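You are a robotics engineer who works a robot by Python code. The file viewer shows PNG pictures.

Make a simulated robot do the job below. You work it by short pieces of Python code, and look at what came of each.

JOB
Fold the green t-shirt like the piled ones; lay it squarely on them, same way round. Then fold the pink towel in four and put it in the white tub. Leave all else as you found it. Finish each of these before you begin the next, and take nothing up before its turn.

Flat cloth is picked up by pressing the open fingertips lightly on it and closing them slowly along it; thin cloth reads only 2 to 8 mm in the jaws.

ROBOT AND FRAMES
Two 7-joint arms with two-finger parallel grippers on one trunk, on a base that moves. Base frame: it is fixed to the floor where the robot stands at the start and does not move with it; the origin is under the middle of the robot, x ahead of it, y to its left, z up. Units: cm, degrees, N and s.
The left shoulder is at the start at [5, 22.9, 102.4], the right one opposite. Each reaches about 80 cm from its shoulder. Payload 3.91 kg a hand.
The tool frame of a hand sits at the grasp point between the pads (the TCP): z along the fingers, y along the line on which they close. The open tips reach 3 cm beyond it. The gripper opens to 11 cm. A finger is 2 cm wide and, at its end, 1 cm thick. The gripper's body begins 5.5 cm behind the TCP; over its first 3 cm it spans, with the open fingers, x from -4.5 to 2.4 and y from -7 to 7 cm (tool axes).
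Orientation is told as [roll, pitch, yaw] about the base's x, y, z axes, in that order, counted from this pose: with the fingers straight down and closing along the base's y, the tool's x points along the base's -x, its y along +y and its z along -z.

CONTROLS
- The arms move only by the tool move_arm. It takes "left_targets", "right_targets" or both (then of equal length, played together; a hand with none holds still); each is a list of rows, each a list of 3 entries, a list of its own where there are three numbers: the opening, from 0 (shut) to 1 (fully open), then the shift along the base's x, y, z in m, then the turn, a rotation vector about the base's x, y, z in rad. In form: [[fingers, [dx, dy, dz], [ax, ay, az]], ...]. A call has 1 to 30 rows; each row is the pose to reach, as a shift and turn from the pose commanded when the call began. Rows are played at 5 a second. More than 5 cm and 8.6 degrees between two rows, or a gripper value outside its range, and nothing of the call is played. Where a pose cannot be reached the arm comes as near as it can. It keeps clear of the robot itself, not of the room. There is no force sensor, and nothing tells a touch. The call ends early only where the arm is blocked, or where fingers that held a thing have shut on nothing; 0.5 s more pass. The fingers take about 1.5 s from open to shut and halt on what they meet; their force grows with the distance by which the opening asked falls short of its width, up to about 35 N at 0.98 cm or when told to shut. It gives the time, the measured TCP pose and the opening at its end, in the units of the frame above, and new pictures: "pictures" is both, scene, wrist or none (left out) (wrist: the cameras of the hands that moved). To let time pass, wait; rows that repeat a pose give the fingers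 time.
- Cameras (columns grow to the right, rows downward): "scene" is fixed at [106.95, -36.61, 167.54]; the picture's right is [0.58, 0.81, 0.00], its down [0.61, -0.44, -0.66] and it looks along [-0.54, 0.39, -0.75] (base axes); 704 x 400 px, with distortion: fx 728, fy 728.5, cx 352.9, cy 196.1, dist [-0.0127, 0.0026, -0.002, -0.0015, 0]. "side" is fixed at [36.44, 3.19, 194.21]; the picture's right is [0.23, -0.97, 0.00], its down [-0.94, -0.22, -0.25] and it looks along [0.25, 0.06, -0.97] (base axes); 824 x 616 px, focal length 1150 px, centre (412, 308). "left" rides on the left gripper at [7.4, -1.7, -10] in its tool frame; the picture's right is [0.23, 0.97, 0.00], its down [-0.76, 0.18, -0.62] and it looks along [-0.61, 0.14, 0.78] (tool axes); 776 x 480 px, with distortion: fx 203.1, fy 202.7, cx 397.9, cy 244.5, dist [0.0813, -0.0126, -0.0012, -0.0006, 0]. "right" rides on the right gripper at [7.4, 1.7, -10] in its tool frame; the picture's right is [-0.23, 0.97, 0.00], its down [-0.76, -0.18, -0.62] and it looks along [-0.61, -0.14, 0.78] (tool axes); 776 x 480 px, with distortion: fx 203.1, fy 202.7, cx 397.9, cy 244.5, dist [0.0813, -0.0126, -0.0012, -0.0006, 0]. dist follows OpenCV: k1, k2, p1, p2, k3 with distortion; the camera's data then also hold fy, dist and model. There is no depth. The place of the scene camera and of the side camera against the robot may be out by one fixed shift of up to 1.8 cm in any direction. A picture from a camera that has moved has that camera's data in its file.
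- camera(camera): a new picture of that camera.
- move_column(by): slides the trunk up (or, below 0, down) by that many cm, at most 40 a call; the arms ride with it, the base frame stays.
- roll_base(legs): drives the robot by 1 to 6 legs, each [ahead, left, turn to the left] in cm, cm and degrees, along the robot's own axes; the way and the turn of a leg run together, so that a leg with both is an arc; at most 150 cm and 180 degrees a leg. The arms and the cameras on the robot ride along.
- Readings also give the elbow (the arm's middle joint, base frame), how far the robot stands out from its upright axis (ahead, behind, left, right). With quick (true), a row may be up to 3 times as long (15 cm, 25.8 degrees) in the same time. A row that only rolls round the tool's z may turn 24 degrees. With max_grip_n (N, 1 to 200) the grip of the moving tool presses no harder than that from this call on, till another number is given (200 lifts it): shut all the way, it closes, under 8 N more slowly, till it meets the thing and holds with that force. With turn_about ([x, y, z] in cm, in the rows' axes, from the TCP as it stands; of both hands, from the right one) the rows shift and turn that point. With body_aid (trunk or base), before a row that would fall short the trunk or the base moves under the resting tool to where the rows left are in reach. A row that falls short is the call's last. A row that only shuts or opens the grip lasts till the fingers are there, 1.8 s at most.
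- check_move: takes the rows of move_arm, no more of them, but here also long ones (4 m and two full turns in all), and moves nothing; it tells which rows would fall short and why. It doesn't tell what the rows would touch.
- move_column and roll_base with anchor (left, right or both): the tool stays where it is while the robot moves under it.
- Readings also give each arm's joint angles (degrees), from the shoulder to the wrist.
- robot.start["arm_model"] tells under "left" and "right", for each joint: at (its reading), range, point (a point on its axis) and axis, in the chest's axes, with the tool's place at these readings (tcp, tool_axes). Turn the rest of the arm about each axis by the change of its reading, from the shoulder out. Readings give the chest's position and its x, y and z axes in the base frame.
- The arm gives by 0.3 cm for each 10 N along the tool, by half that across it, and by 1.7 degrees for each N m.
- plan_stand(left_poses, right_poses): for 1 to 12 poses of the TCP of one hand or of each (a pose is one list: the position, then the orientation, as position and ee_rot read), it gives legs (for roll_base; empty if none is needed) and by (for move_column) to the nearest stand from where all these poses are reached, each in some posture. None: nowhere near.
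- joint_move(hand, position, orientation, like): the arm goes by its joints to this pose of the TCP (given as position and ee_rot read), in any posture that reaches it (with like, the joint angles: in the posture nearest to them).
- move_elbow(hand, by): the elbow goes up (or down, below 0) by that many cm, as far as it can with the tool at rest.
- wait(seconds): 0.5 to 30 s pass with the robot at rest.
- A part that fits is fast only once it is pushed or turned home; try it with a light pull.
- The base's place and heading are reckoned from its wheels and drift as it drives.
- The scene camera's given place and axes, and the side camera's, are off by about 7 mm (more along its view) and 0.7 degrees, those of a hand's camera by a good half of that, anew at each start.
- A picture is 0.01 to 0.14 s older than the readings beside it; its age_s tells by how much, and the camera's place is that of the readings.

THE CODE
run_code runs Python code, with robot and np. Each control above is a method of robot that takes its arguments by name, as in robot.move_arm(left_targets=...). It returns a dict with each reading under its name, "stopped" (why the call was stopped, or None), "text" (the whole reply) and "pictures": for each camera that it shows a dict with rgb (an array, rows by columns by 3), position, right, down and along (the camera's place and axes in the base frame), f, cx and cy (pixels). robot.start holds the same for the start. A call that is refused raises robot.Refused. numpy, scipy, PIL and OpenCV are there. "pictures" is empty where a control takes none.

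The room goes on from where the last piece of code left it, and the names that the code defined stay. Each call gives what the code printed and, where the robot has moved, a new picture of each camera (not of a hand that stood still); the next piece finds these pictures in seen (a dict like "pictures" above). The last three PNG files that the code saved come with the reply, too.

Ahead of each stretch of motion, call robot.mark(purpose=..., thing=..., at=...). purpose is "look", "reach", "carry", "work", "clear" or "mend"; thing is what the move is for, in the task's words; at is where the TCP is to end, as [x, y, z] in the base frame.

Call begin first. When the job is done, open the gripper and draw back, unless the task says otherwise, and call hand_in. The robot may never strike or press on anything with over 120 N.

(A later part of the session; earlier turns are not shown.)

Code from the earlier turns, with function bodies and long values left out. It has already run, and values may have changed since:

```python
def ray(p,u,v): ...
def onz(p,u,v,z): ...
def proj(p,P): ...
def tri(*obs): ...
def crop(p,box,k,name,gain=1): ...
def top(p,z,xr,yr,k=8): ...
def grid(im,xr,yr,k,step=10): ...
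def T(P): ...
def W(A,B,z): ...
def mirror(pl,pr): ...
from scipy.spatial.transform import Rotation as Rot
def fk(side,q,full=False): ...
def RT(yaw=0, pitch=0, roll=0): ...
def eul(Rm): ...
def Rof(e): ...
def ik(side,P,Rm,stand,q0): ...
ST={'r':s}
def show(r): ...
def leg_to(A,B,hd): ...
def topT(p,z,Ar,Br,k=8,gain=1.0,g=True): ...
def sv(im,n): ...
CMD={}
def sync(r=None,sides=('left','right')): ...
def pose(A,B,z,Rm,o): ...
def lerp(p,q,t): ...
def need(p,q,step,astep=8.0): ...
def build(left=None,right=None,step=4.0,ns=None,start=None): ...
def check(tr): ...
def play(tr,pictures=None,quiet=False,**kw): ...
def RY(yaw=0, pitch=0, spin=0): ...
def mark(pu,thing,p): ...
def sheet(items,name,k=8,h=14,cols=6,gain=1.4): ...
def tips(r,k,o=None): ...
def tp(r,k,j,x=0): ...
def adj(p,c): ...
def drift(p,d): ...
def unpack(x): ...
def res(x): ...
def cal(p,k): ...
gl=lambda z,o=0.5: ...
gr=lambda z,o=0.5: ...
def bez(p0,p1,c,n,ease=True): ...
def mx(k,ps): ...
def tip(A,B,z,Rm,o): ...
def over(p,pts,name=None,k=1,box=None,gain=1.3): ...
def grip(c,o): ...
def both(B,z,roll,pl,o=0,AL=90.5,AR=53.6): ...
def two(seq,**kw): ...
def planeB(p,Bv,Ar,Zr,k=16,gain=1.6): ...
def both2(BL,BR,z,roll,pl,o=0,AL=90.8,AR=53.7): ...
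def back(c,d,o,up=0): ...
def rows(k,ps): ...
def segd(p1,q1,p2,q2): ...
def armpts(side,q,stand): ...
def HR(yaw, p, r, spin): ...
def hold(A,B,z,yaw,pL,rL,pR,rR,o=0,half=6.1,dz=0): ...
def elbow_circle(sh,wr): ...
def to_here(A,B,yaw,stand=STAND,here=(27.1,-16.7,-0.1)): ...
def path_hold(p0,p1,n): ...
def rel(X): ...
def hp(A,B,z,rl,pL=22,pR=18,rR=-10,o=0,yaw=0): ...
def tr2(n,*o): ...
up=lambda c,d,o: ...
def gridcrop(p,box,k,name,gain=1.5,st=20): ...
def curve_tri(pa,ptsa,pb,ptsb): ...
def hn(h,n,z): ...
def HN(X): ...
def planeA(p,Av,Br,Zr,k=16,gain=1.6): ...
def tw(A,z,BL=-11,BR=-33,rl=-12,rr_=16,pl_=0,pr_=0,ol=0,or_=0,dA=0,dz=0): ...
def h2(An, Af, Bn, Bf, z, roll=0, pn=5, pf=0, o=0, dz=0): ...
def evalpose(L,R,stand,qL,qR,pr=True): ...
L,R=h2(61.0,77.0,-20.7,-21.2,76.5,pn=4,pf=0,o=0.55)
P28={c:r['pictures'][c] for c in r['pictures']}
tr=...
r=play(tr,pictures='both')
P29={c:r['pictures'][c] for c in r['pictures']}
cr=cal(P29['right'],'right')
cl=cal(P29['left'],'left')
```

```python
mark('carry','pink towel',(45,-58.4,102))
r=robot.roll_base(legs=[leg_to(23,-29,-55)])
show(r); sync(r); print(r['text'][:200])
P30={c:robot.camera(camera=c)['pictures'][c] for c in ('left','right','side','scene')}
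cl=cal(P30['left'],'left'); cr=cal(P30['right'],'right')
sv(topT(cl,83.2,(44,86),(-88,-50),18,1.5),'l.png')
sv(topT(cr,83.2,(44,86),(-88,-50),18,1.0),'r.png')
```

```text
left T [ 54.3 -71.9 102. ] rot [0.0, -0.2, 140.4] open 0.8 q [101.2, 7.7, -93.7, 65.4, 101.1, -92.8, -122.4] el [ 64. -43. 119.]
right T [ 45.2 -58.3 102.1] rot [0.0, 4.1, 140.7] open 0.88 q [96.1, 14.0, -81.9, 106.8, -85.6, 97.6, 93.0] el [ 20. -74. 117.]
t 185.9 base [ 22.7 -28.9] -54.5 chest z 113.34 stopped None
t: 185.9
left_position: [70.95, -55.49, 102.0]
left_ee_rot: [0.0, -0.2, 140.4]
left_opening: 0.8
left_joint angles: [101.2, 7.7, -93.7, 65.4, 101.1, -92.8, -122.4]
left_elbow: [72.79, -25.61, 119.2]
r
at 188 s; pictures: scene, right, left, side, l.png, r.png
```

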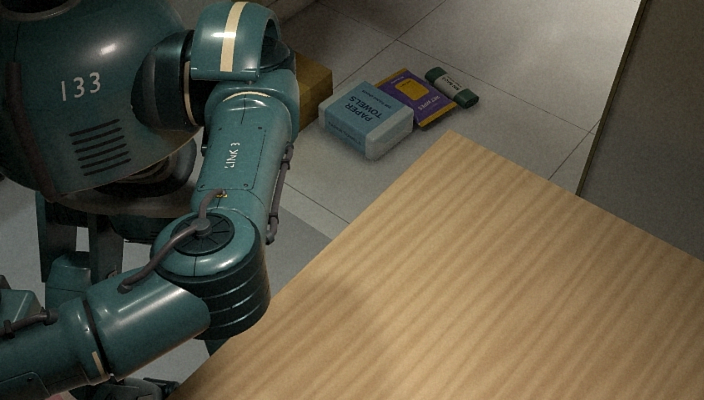

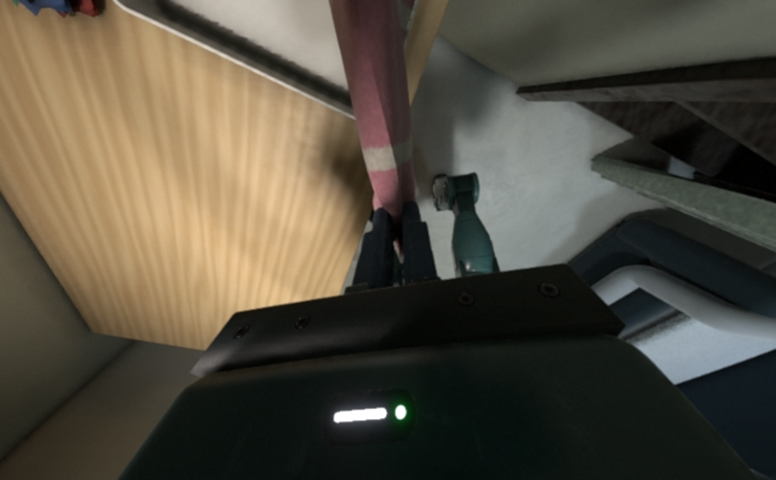

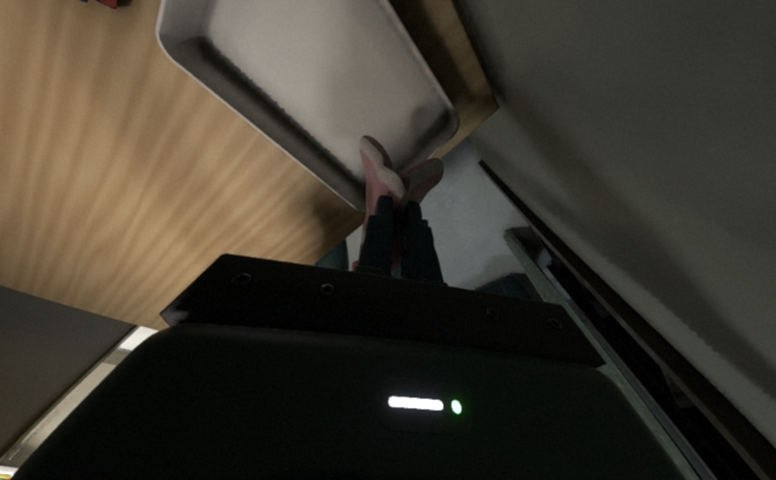

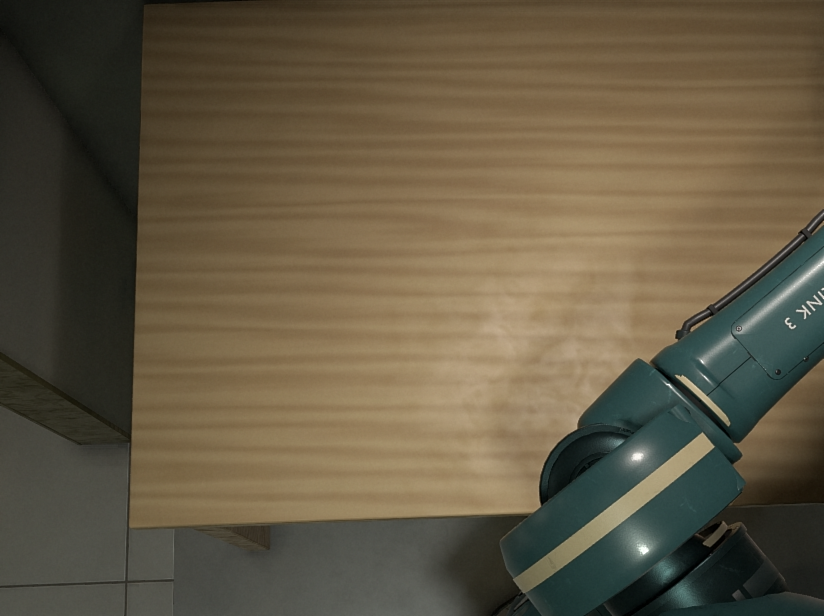

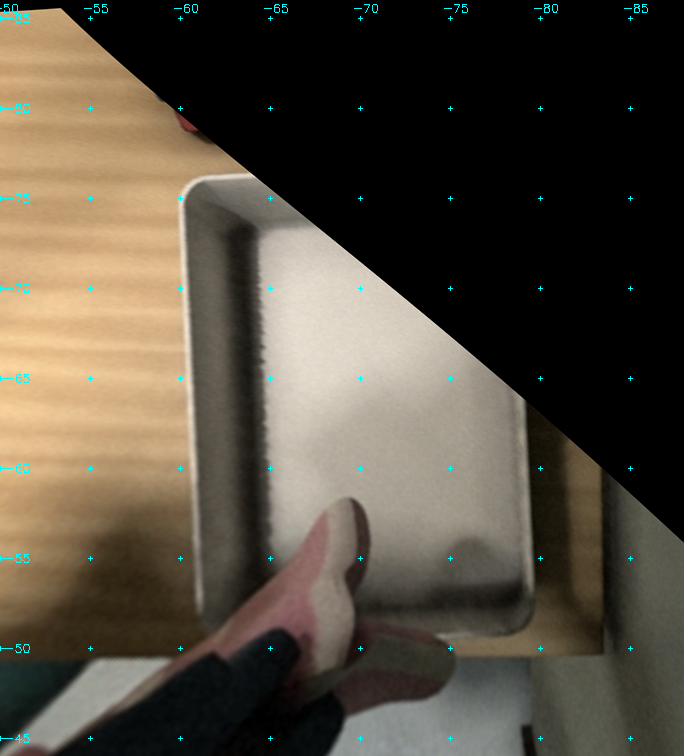

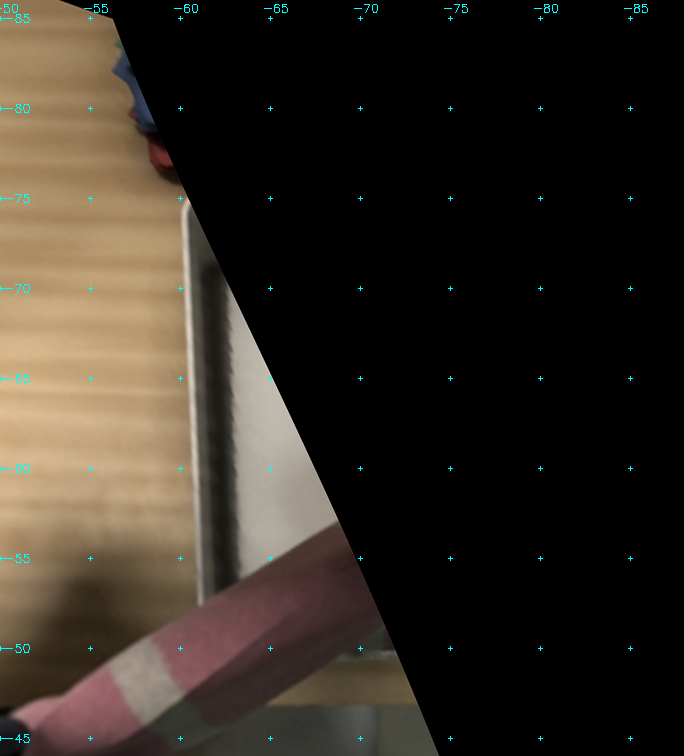

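```python
def bun(A,B,z,psi=2.6,roll=0,o=0,pn=4,pf=0,half=8.1,off=0,dz=0,rollf=None,dBf=0):
    u=np.array([np.cos(np.radians(psi)),np.sin(np.radians(psi))]); Rz=Rot.from_euler('z',psi+off,degrees=True).as_matrix()
    rf=roll if rollf is None else rollf
    return tip(A+half*u[0],B+half*u[1]+dBf,z+dz,Rz@RT(-180,pf,rf),o),tip(A-half*u[0],B-half*u[1],z,Rz@RT(-180,pn,roll),o)
tipof=lambda c:c[0]+3*T(c[1][:,2])
f,n=tipof(CMD['left']),tipof(CMD['right']); c0=(f+n)/2; psi0=np.degrees(np.arctan2(*(f-n)[[1,0]])); print(c0,psi0,np.linalg.norm(f-n),CMD['left'][2],CMD['right'][2])
seq=[]
N=12
for j in range(1,N+1):
    t=j/N; s=0.4*t+0.6*t*t*(3-2*t)
    seq.append(bun(c0[0]+(63.4-c0[0])*s,c0[1]+(-68.5-c0[1])*s,c0[2]+(97-c0[2])*s*s,psi0+(2.6-psi0)*s,-12*s,off=1.7*(1-s)))
tr={'left':[p[0] for p in seq],'right':[p[1] for p in seq]}
print(mx('left',tr['left']),mx('right',tr['right'])); check(tr)
sv(topT(cl,76.4,(44,86),(-88,-50),18,1.5),'l.png')
```

```text
[ 49.79979659 -65.15553549  99.04384796] -56.185498907846764 16.137376428770065 0.0 0.0
(np.float64(1.99), np.float64(6.3)) (np.float64(1.61), np.float64(6.3))
12 rows; every row is in reach
at 188 s; pictures: scene, side, l.png
```

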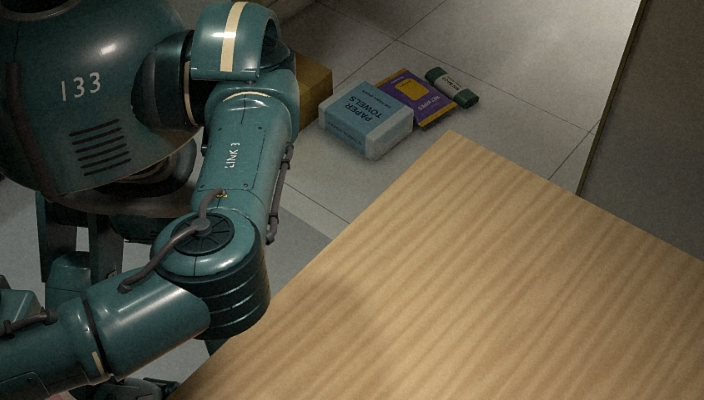

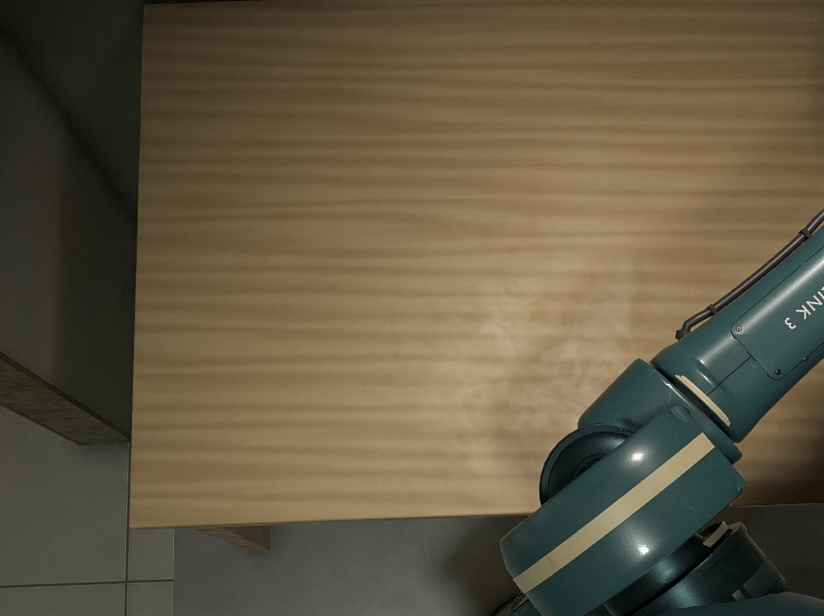

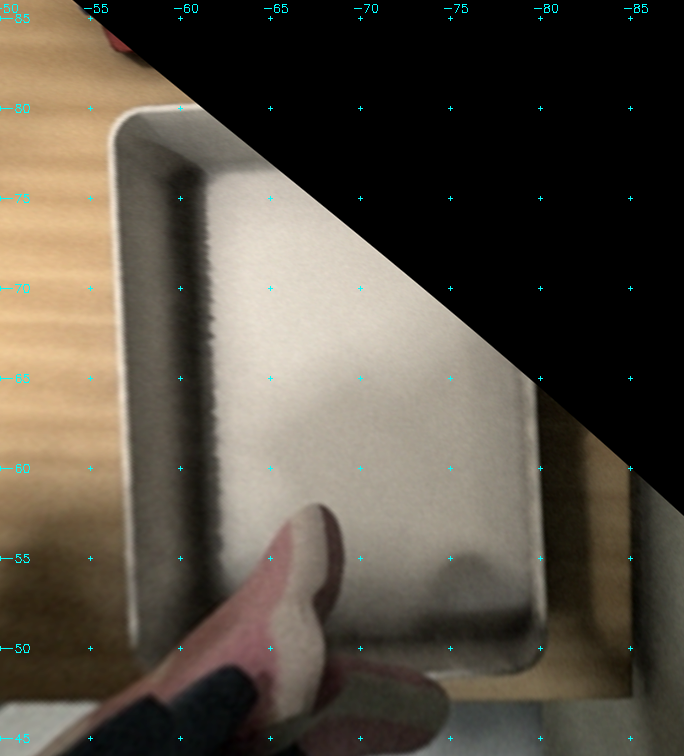

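```python
mark('carry','pink towel',(55.1,-68.3,100))
r=play(tr,pictures='wrist')
P31=r['pictures']
cl2=cal(P31['left'],'left'); cr2=cal(P31['right'],'right')
sv(topT(cl2,83.2,(44,86),(-88,-50),18,1.6),'l.png')
sv(topT(cr2,83.2,(44,86),(-88,-50),18,1.1),'r.png')
crop(P31['left'],(200,40,600,330),2.6,'a.png',1.7)
```

```text
left T [ 71.5 -67.5  99.9] rot [11.8, 0.1, -162.5] open 0.77 q [99.6, 31.5, -96.5, 72.3, 96.6, -79.5, -82.3] el [ 72. -34. 118.]
right T [ 55.  -68.3  99.9] rot [11.9, 3.9, -161.8] open 0.8 q [95.9, 4.7, -88.3, 77.3, -97.2, 92.7, 14.8] el [ 25. -72. 117.]
t 191.2 base [ 22.7 -28.9] -54.5 chest z 113.27 stopped None
err {'left': [0.01, -0.01, -0.01], 'right': [-0.02, -0.0, -0.03]}
at 192 s; pictures: scene, right, left, side, l.png, r.png, a.png
```

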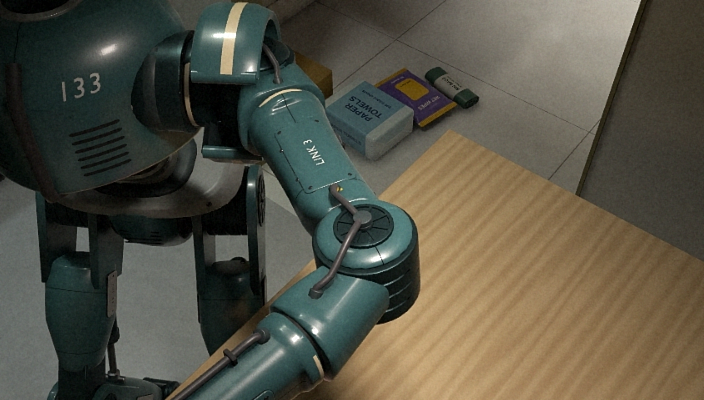

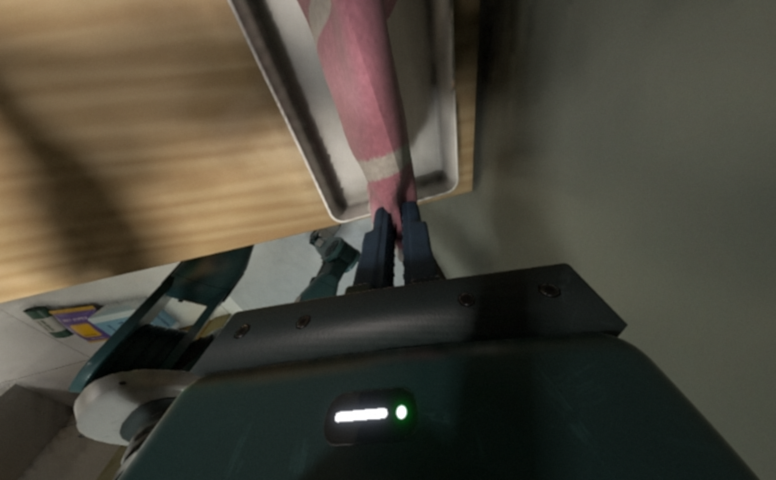

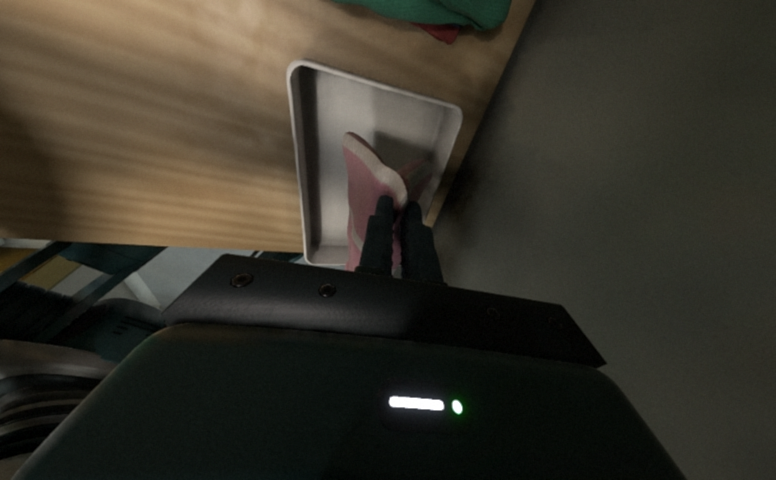

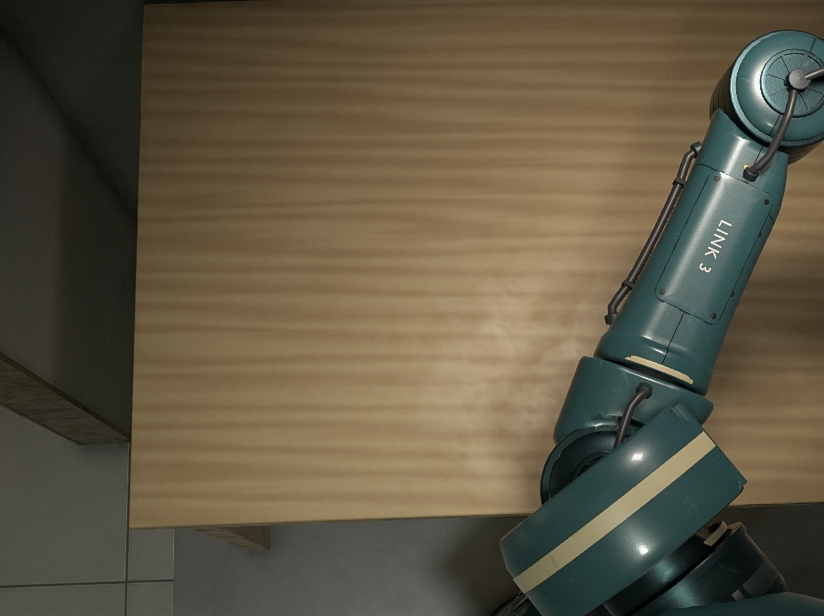

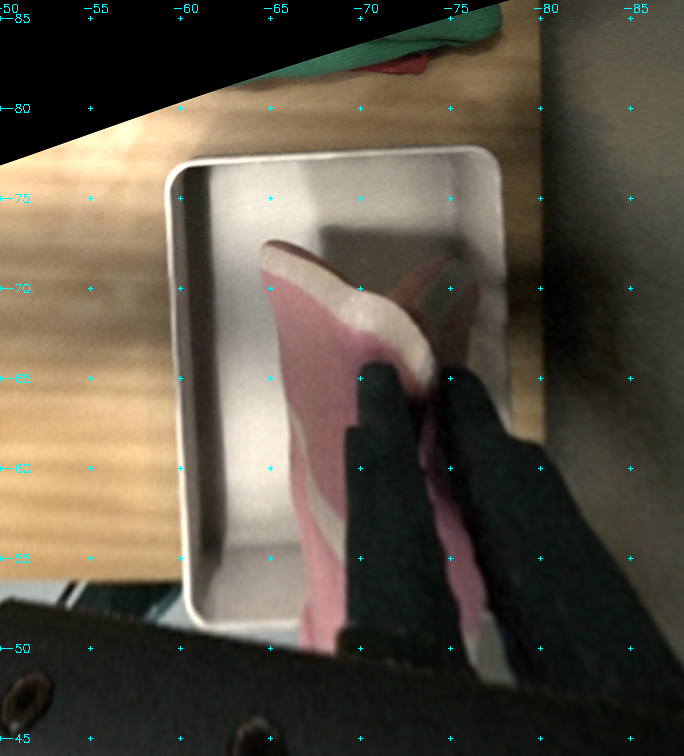

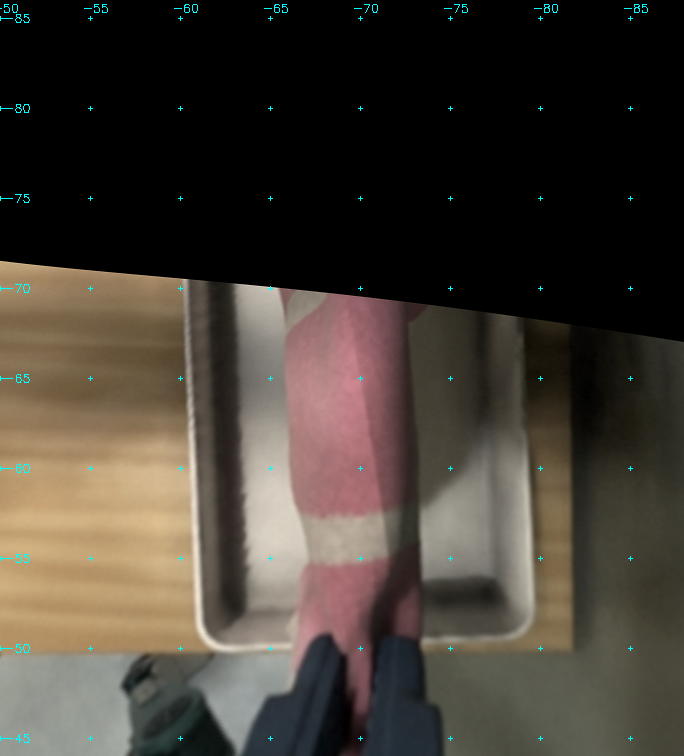

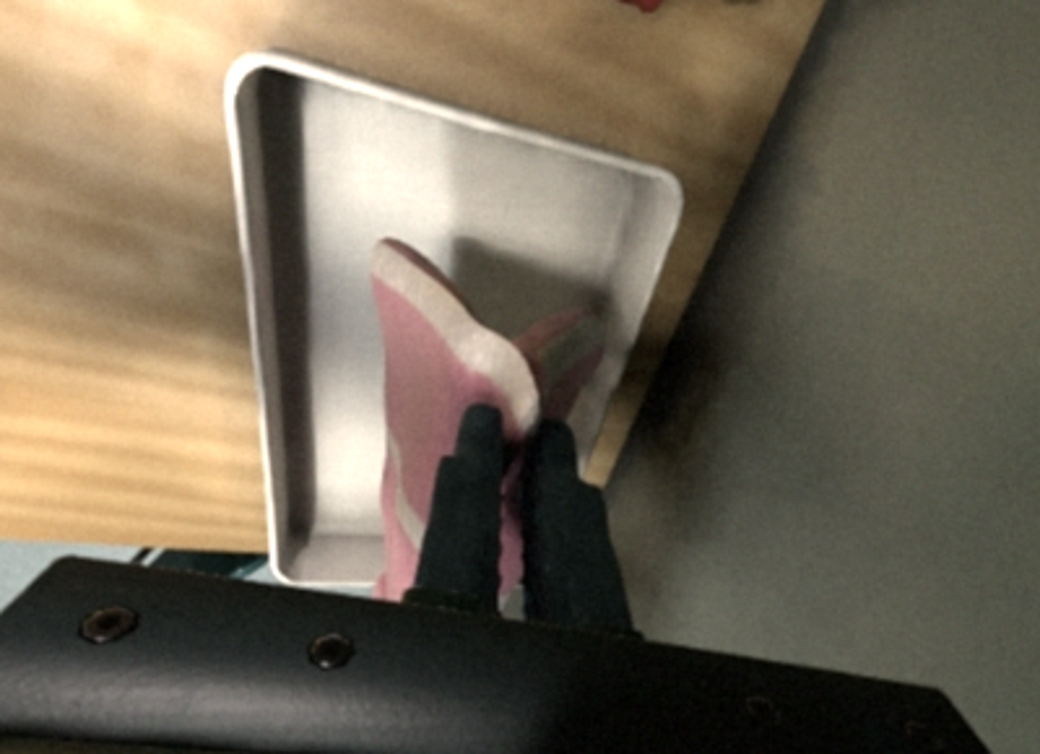

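```python
ims=[topT(c,82.0,(46,82),(-86,-54),14,g) for c,g in((cl,1.5),(cl2,1.6),(cr2,1.1))]
sv(np.hstack(ims),'a.png')
from scipy.interpolate import CubicSpline
key=np.array([(-68.5,97,-12),(-61,96.4,-8),(-55,95.2,-3),(-52.5,93.2,0),(-52.8,90.6,2),(-55.5,89.2,4),(-59,88.8,6),(-62.5,88.0,8),(-65.3,85.8,8),(-66.8,82.8,7),(-68.2,80.4,6),(-70.3,79.3,5)])
tt=np.array([0,3,5.5,7,8.5,10,12,14,16,18,20,22]); sp=CubicSpline(tt,key,bc_type=((1,np.array([-1.2,0,.7])),(1,np.array([-.7,-.3,-.3]))))
seq=[bun(63.4+0.3*min(j/6,1),*sp(j)[:2],roll=sp(j)[2],pn=4+3*min(j/10,1),pf=4*min(j/10,1)) for j in range(1,23)]
tr={'left':[p[0] for p in seq],'right':[p[1] for p in seq]}
print(mx('left',tr['left']),mx('right',tr['right'])); check(tr)
here=(22.7,-28.9,-54.5,113.3)
ql=np.array(ST['r']['left_joint angles']);qr=np.array(ST['r']['right_joint angles'])
for p in [seq[2],seq[7],seq[13],seq[17],seq[21],bun(63.7,-73.2,78.5,roll=5,pn=7,pf=4),bun(63.7,-74.6,81,roll=5,pn=7,pf=4)]: ql,qr,_=evalpose(*p,here,ql,qr)
```

```text
(np.float64(3.64), np.float64(2.2)) (np.float64(3.64), np.float64(2.2))
22 rows; every row is in reach
eL=0.0 eR=0.0 dL=46.7 dR=48.3 worstB=-70.6 ff=17.6 fh=17.6 qL [102.  43. -98.  88.  96. -82. -78.] qR [ 95.   1. -87.  83. -95.  93.  24.] elL [ 74. -28. 118.] elR [ 26. -71. 116.]
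eL=0.0 eR=0.0 dL=42.1 dR=46.8 worstB=-69.4 ff=17.4 fh=17.3 qL [ 100.   52. -103.  100.   92.  -86.  -75.] qR [ 87.  -3. -87.  88. -95.  87.  33.] elL [ 75. -23. 116.] elR [ 28. -69. 112.]
eL=0.0 eR=0.0 dL=52.7 dR=50.3 worstB=-72.4 ff=17.4 fh=17.2 qL [  94.   27. -104.   69.   94.  -89.  -83.] qR [ 82.   6. -86.  77. -92.  83.  13.] elL [ 71. -36. 115.] elR [ 24. -72. 109.]
eL=0.0 eR=0.0 dL=56.7 dR=52.6 worstB=-72.3 ff=17.4 fh=17.2 qL [  87.   17. -104.   52.   93.  -84.  -88.] qR [ 78.   7. -88.  69. -95.  78.   5.] elL [ 68. -40. 111.] elR [ 23. -72. 107.]
eL=0.0 eR=0.0 dL=59.6 dR=54.5 worstB=-71.9 ff=17.1 fh=17.0 qL [  82.    7. -104.   33.   93.  -80.  -96.] qR [ 76.   6. -90.  61. -97.  75.  -2.] elL [ 64. -44. 108.] elR [ 23. -72. 106.]
eL=1.0 eR=0.0 dL=61.1 dR=56.1 worstB=-71.5 ff=16.1 fh=16.1 qL [  78.   -6. -100.    8.   92.  -80. -108.] qR [ 75.   5. -89.  54. -96.  75.  -8.] elL [ 57. -47. 107.] elR [ 24. -71. 105.]
eL=1.7 eR=0.0 dL=61.1 dR=56.4 worstB=-71.8 ff=16.1 fh=16.1 qL [  81.   -7.  -99.    8.   91.  -82. -108.] qR [ 78.   6. -88.  53. -94.  77. -10.] elL [ 57. -47. 108.] elR [ 24. -72. 107.]
at 192 s; pictures: scene, side, a.png
```

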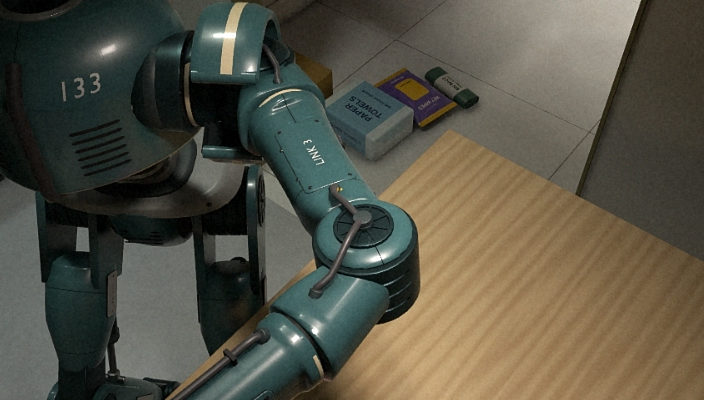

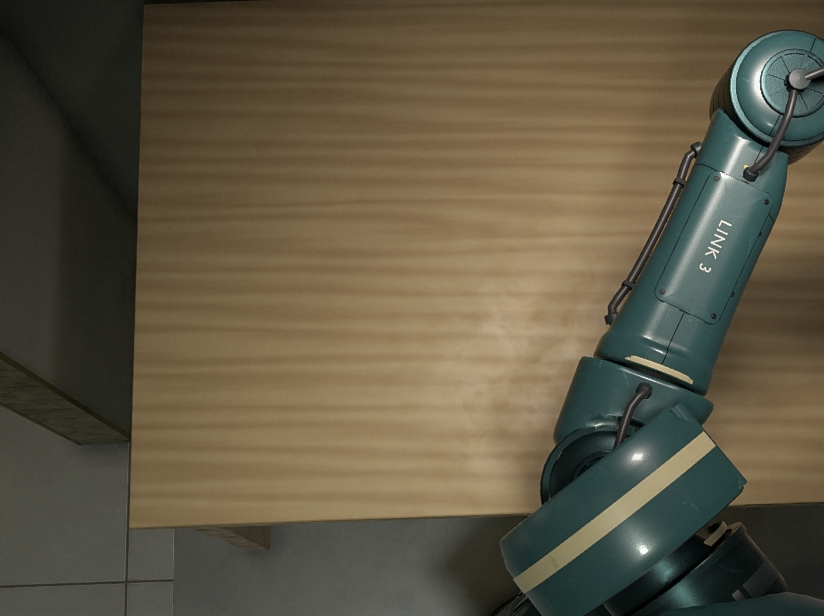

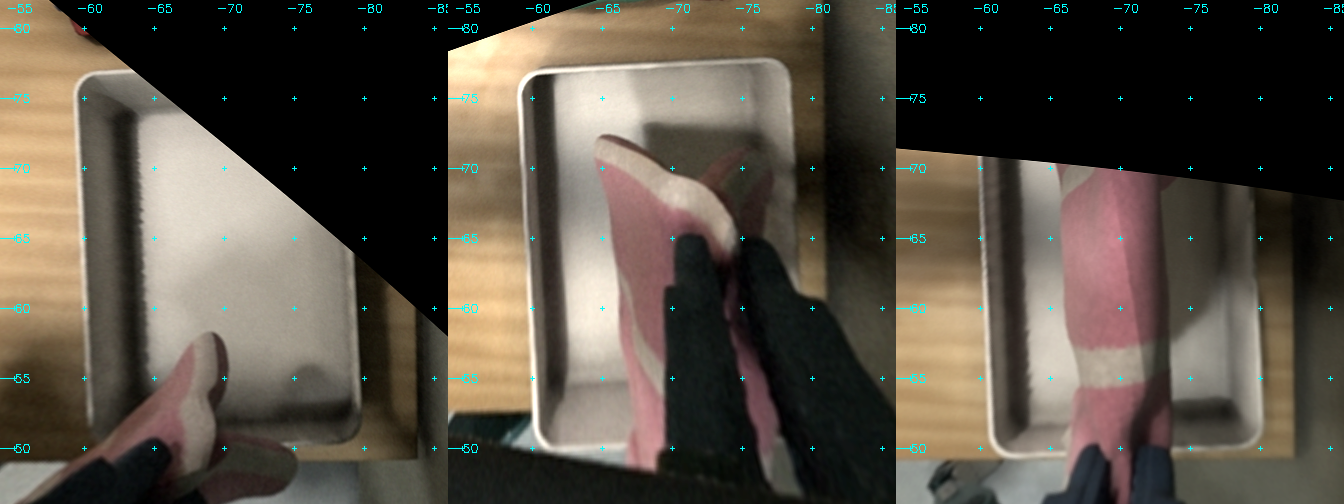

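```python
key=np.array([(-68.5,97,-12,-12),(-61,96.4,-8,-8),(-55,95.2,-3,-3),(-52.5,93.2,0,0),(-52.8,90.6,2,2),(-55.5,89.2,4,4),(-59,88.8,5,5),(-62.5,88.0,6,5),(-65.3,85.8,6,3),(-66.8,82.8,5,0),(-68.2,80.4,4,-2),(-70.3,79.3,3,-4)])
tt=np.array([0,3,5.5,7,8.5,10,12,14,16,18,20,22]); sp=CubicSpline(tt,key,bc_type=((1,np.array([-1.2,0,.7,.7])),(1,np.array([-.7,-.3,-.3,-.5]))))
seq=[bun(63.4+0.4*min(j/6,1),*sp(j)[:2],roll=sp(j)[2],rollf=sp(j)[3],pn=4+4*min(j/10,1),pf=6*min(j/10,1)) for j in range(1,23)]
tr={'left':[p[0] for p in seq],'right':[p[1] for p in seq]}
print(mx('left',tr['left']),mx('right',tr['right']))
endp=[bun(63.8,-73.0,78.5,roll=2,rollf=-5,pn=8,pf=6),bun(63.8,-74.6,81,roll=2,rollf=-6,pn=8,pf=6)]
check({'left':tr['left']+[p[0] for p in endp],'right':tr['right']+[p[1] for p in endp]})
ql=np.array(ST['r']['left_joint angles']);qr=np.array(ST['r']['right_joint angles'])
for p in [seq[7],seq[13],seq[21]]+endp: ql,qr,_=evalpose(*p,here,ql,qr)
Pn=robot.camera(camera='left')['pictures']['left']; crop(Pn,(200,40,600,330),2.2,'a.png',1.7)
```

```text
(np.float64(3.64), np.float64(2.2)) (np.float64(3.64), np.float64(2.2))
24 rows; every row is in reach
eL=0.0 eR=0.0 dL=41.8 dR=46.6 worstB=-69.5 ff=17.1 fh=17.0 qL [ 100.   51. -104.  101.   91.  -86.  -74.] qR [ 87.  -3. -87.  88. -96.  86.  34.] elL [ 75. -23. 117.] elR [ 28. -69. 112.]
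eL=0.0 eR=0.0 dL=51.3 dR=49.7 worstB=-72.4 ff=17.0 fh=16.8 qL [  94.   29. -104.   73.   92.  -86.  -80.] qR [ 82.   7. -87.  79. -94.  82.  15.] elL [ 71. -35. 115.] elR [ 24. -72. 109.]
eL=0.0 eR=0.0 dL=56.3 dR=53.9 worstB=-72.1 ff=17.2 fh=17.0 qL [  83.   18. -104.   53.   88.  -70.  -85.] qR [ 76.   7. -91.  64. -99.  74.   0.] elL [ 68. -40. 109.] elR [ 23. -72. 106.]
eL=0.0 eR=0.0 dL=58.5 dR=55.2 worstB=-71.9 ff=17.2 fh=17.0 qL [  81.   11. -103.   41.   89.  -69.  -90.] qR [ 76.   6. -91.  59. -98.  73.  -4.] elL [ 65. -42. 108.] elR [ 23. -72. 106.]
eL=0.0 eR=0.0 dL=59.1 dR=55.5 worstB=-72.2 ff=17.2 fh=17.1 qL [  83.    8. -102.   37.   90.  -71.  -92.] qR [ 78.   7. -89.  57. -97.  75.  -7.] elL [ 64. -43. 109.] elR [ 23. -72. 107.]
at 192 s; pictures: scene, side, a.png
```

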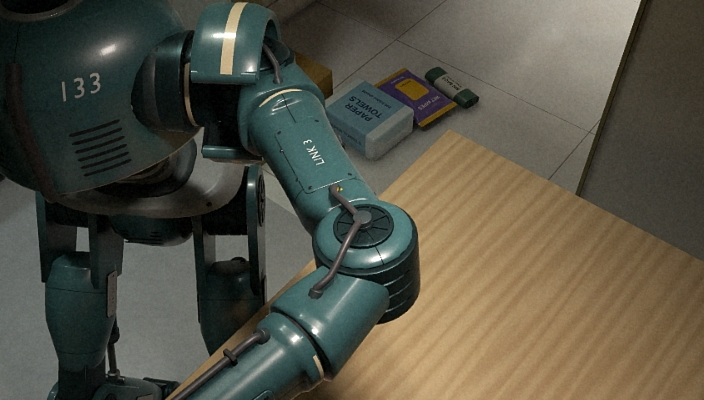

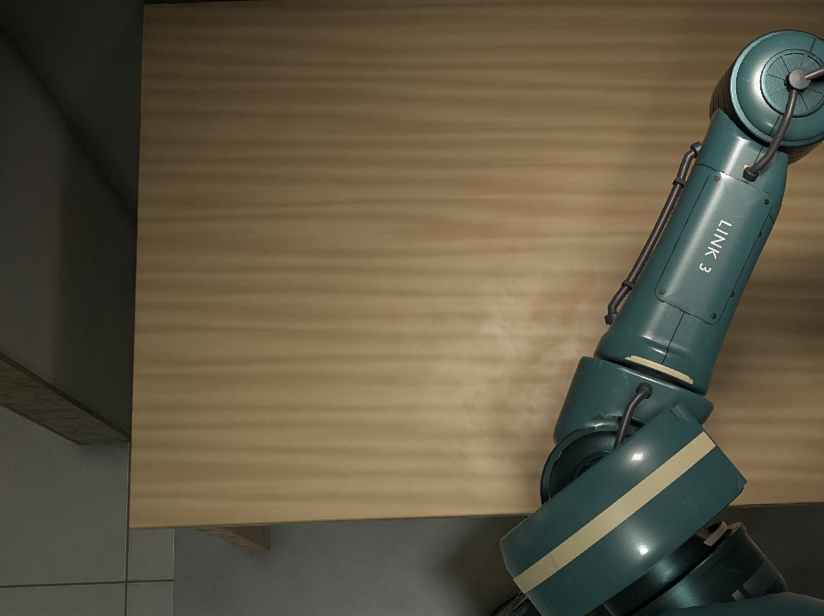

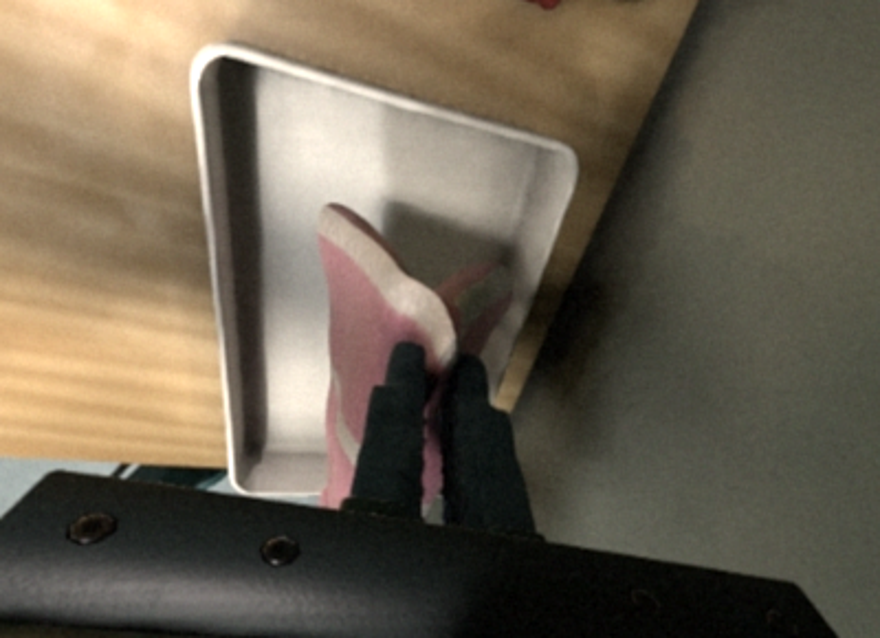

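```python
mark('carry','pink towel',(55.3,-70.8,82.3))
r=play(tr,pictures='wrist')
P32=r['pictures']
cl3=cal(P32['left'],'left'); cr3=cal(P32['right'],'right')
crop(P32['left'],(130,30,630,330),2.1,'l.png',1.9); crop(P32['right'],(130,0,630,330),2.1,'r.png',1.3)
sv(np.hstack([topT(c,82.0,(46,82),(-86,-54),14,g) for c,g in((cl3,1.8),(cr3,1.2))]),'a.png')
```

```text
left T [ 71.6 -69.7  82.3] rot [4.0, 5.9, -162.0] open 0.77 q [83.0, 18.3, -102.7, 54.4, 86.7, -70.5, -84.2] el [ 68. -40. 109.]
right T [ 55.2 -70.8  82.2] rot [-3.2, 8.1, -162.9] open 0.77 q [76.0, 7.2, -91.1, 64.7, -98.4, 73.4, 0.8] el [ 23. -72. 106.]
t 197.0 base [ 22.7 -28.9] -54.5 chest z 113.38 stopped None
err {'left': [-0.0, 0.0, 0.0], 'right': [-0.05, 0.02, -0.03]}
at 197 s; pictures: scene, right, left, side, l.png, r.png, a.png
```

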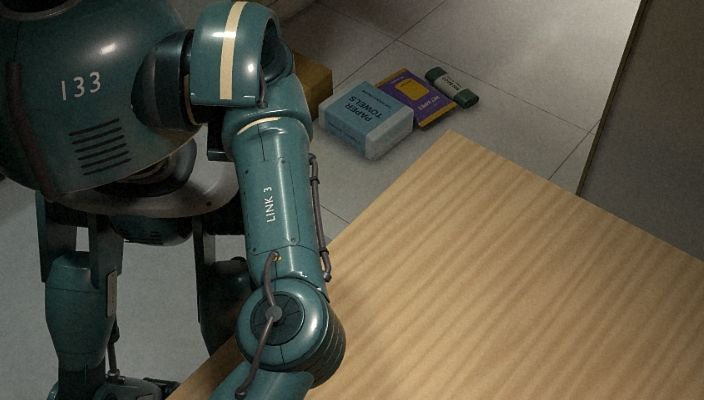

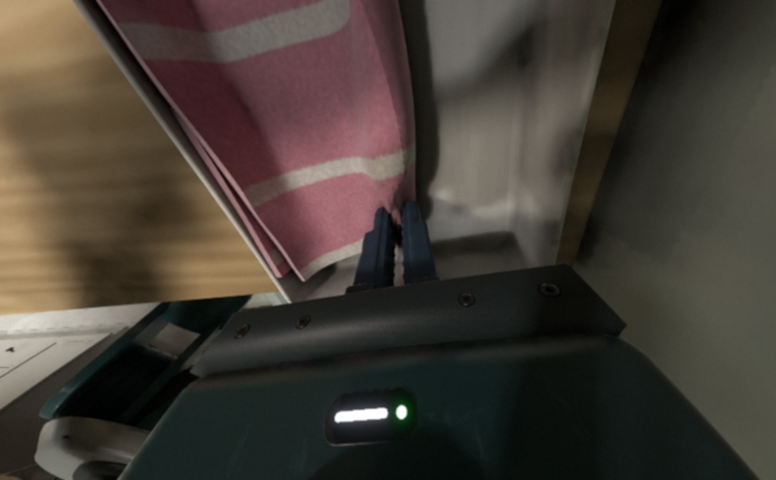

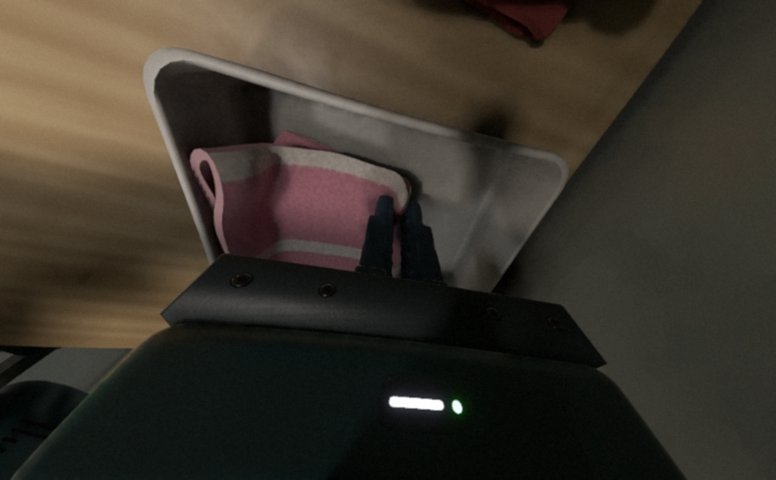

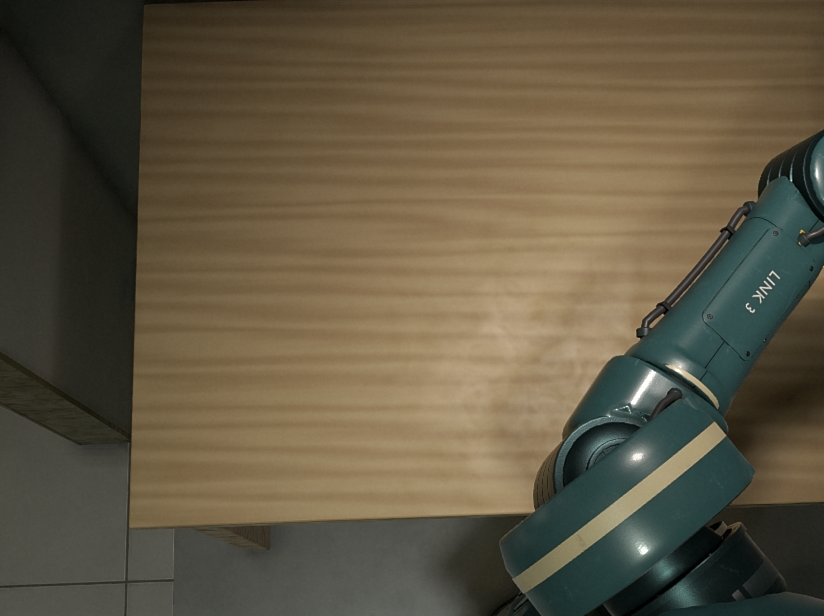

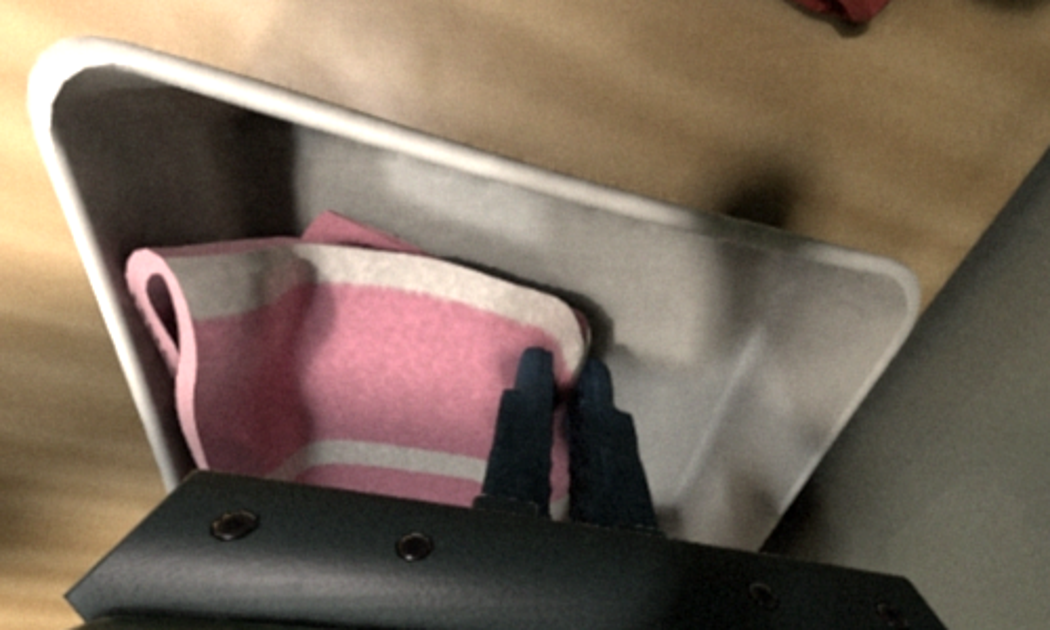

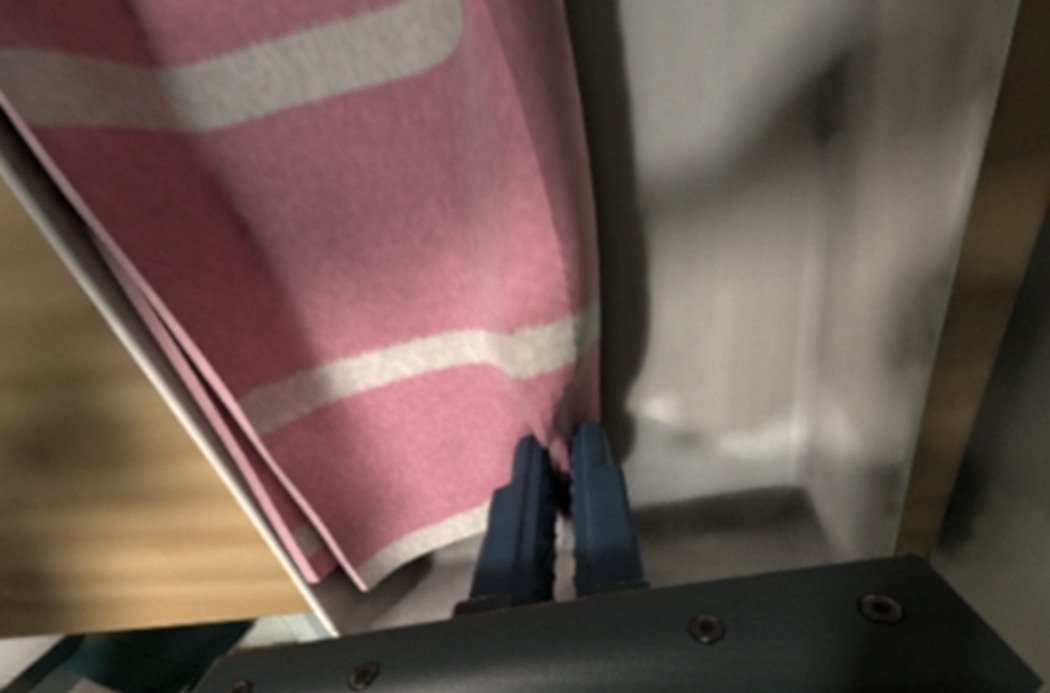

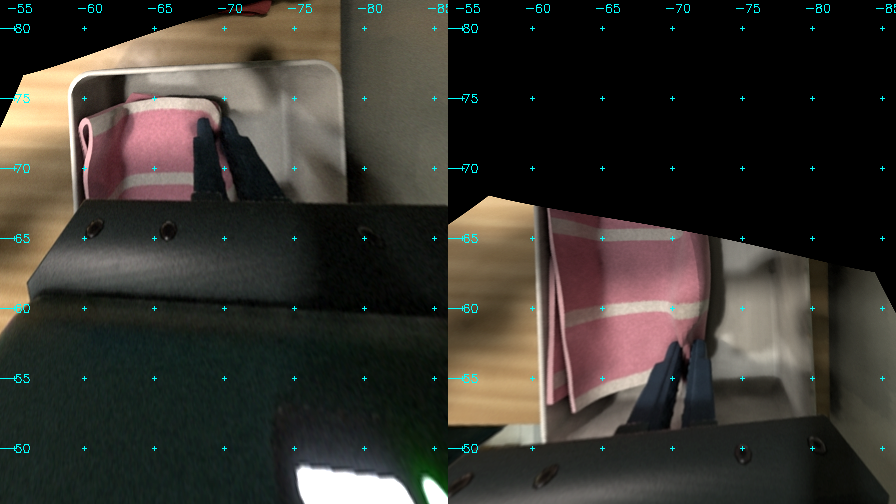

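```python
mark('carry','pink towel',(55.3,-73.9,81.5))
tr=two([bun(63.8,-72.0,78.8,roll=3,rollf=-4,pn=8,pf=6),bun(63.8,-73.4,78.5,roll=3,rollf=-4,pn=8,pf=6)],ns=[2,2])
r=play(tr,pictures='wrist')
P33=r['pictures']
cl4=cal(P33['left'],'left'); cr4=cal(P33['right'],'right')
crop(P33['left'],(100,30,600,330),2.1,'l.png',1.9); crop(P33['right'],(100,0,600,330),2.1,'r.png',1.3)
sv(np.hstack([topT(c,77.5,(46,82),(-86,-54),14,g) for c,g in((cl4,1.8),(cr4,1.2))]),'a.png')
```

```text
left T [ 71.6 -72.7  81.6] rot [4.0, 6.1, -162.1] open 0.77 q [80.7, 9.4, -101.0, 38.6, 87.8, -70.9, -91.3] el [ 65. -43. 108.]
right T [ 55.3 -73.9  81.6] rot [-3.4, 8.1, -162.9] open 0.8 q [75.5, 6.4, -90.3, 57.3, -97.0, 72.9, -6.1] el [ 23. -72. 106.]
t 198.3 base [ 22.7 -28.9] -54.5 chest z 113.38 stopped None
err {'left': [0.02, 0.09, 0.12], 'right': [-0.04, 0.01, 0.12]}
at 198 s; pictures: scene, right, left, side, l.png, r.png, a.png
```

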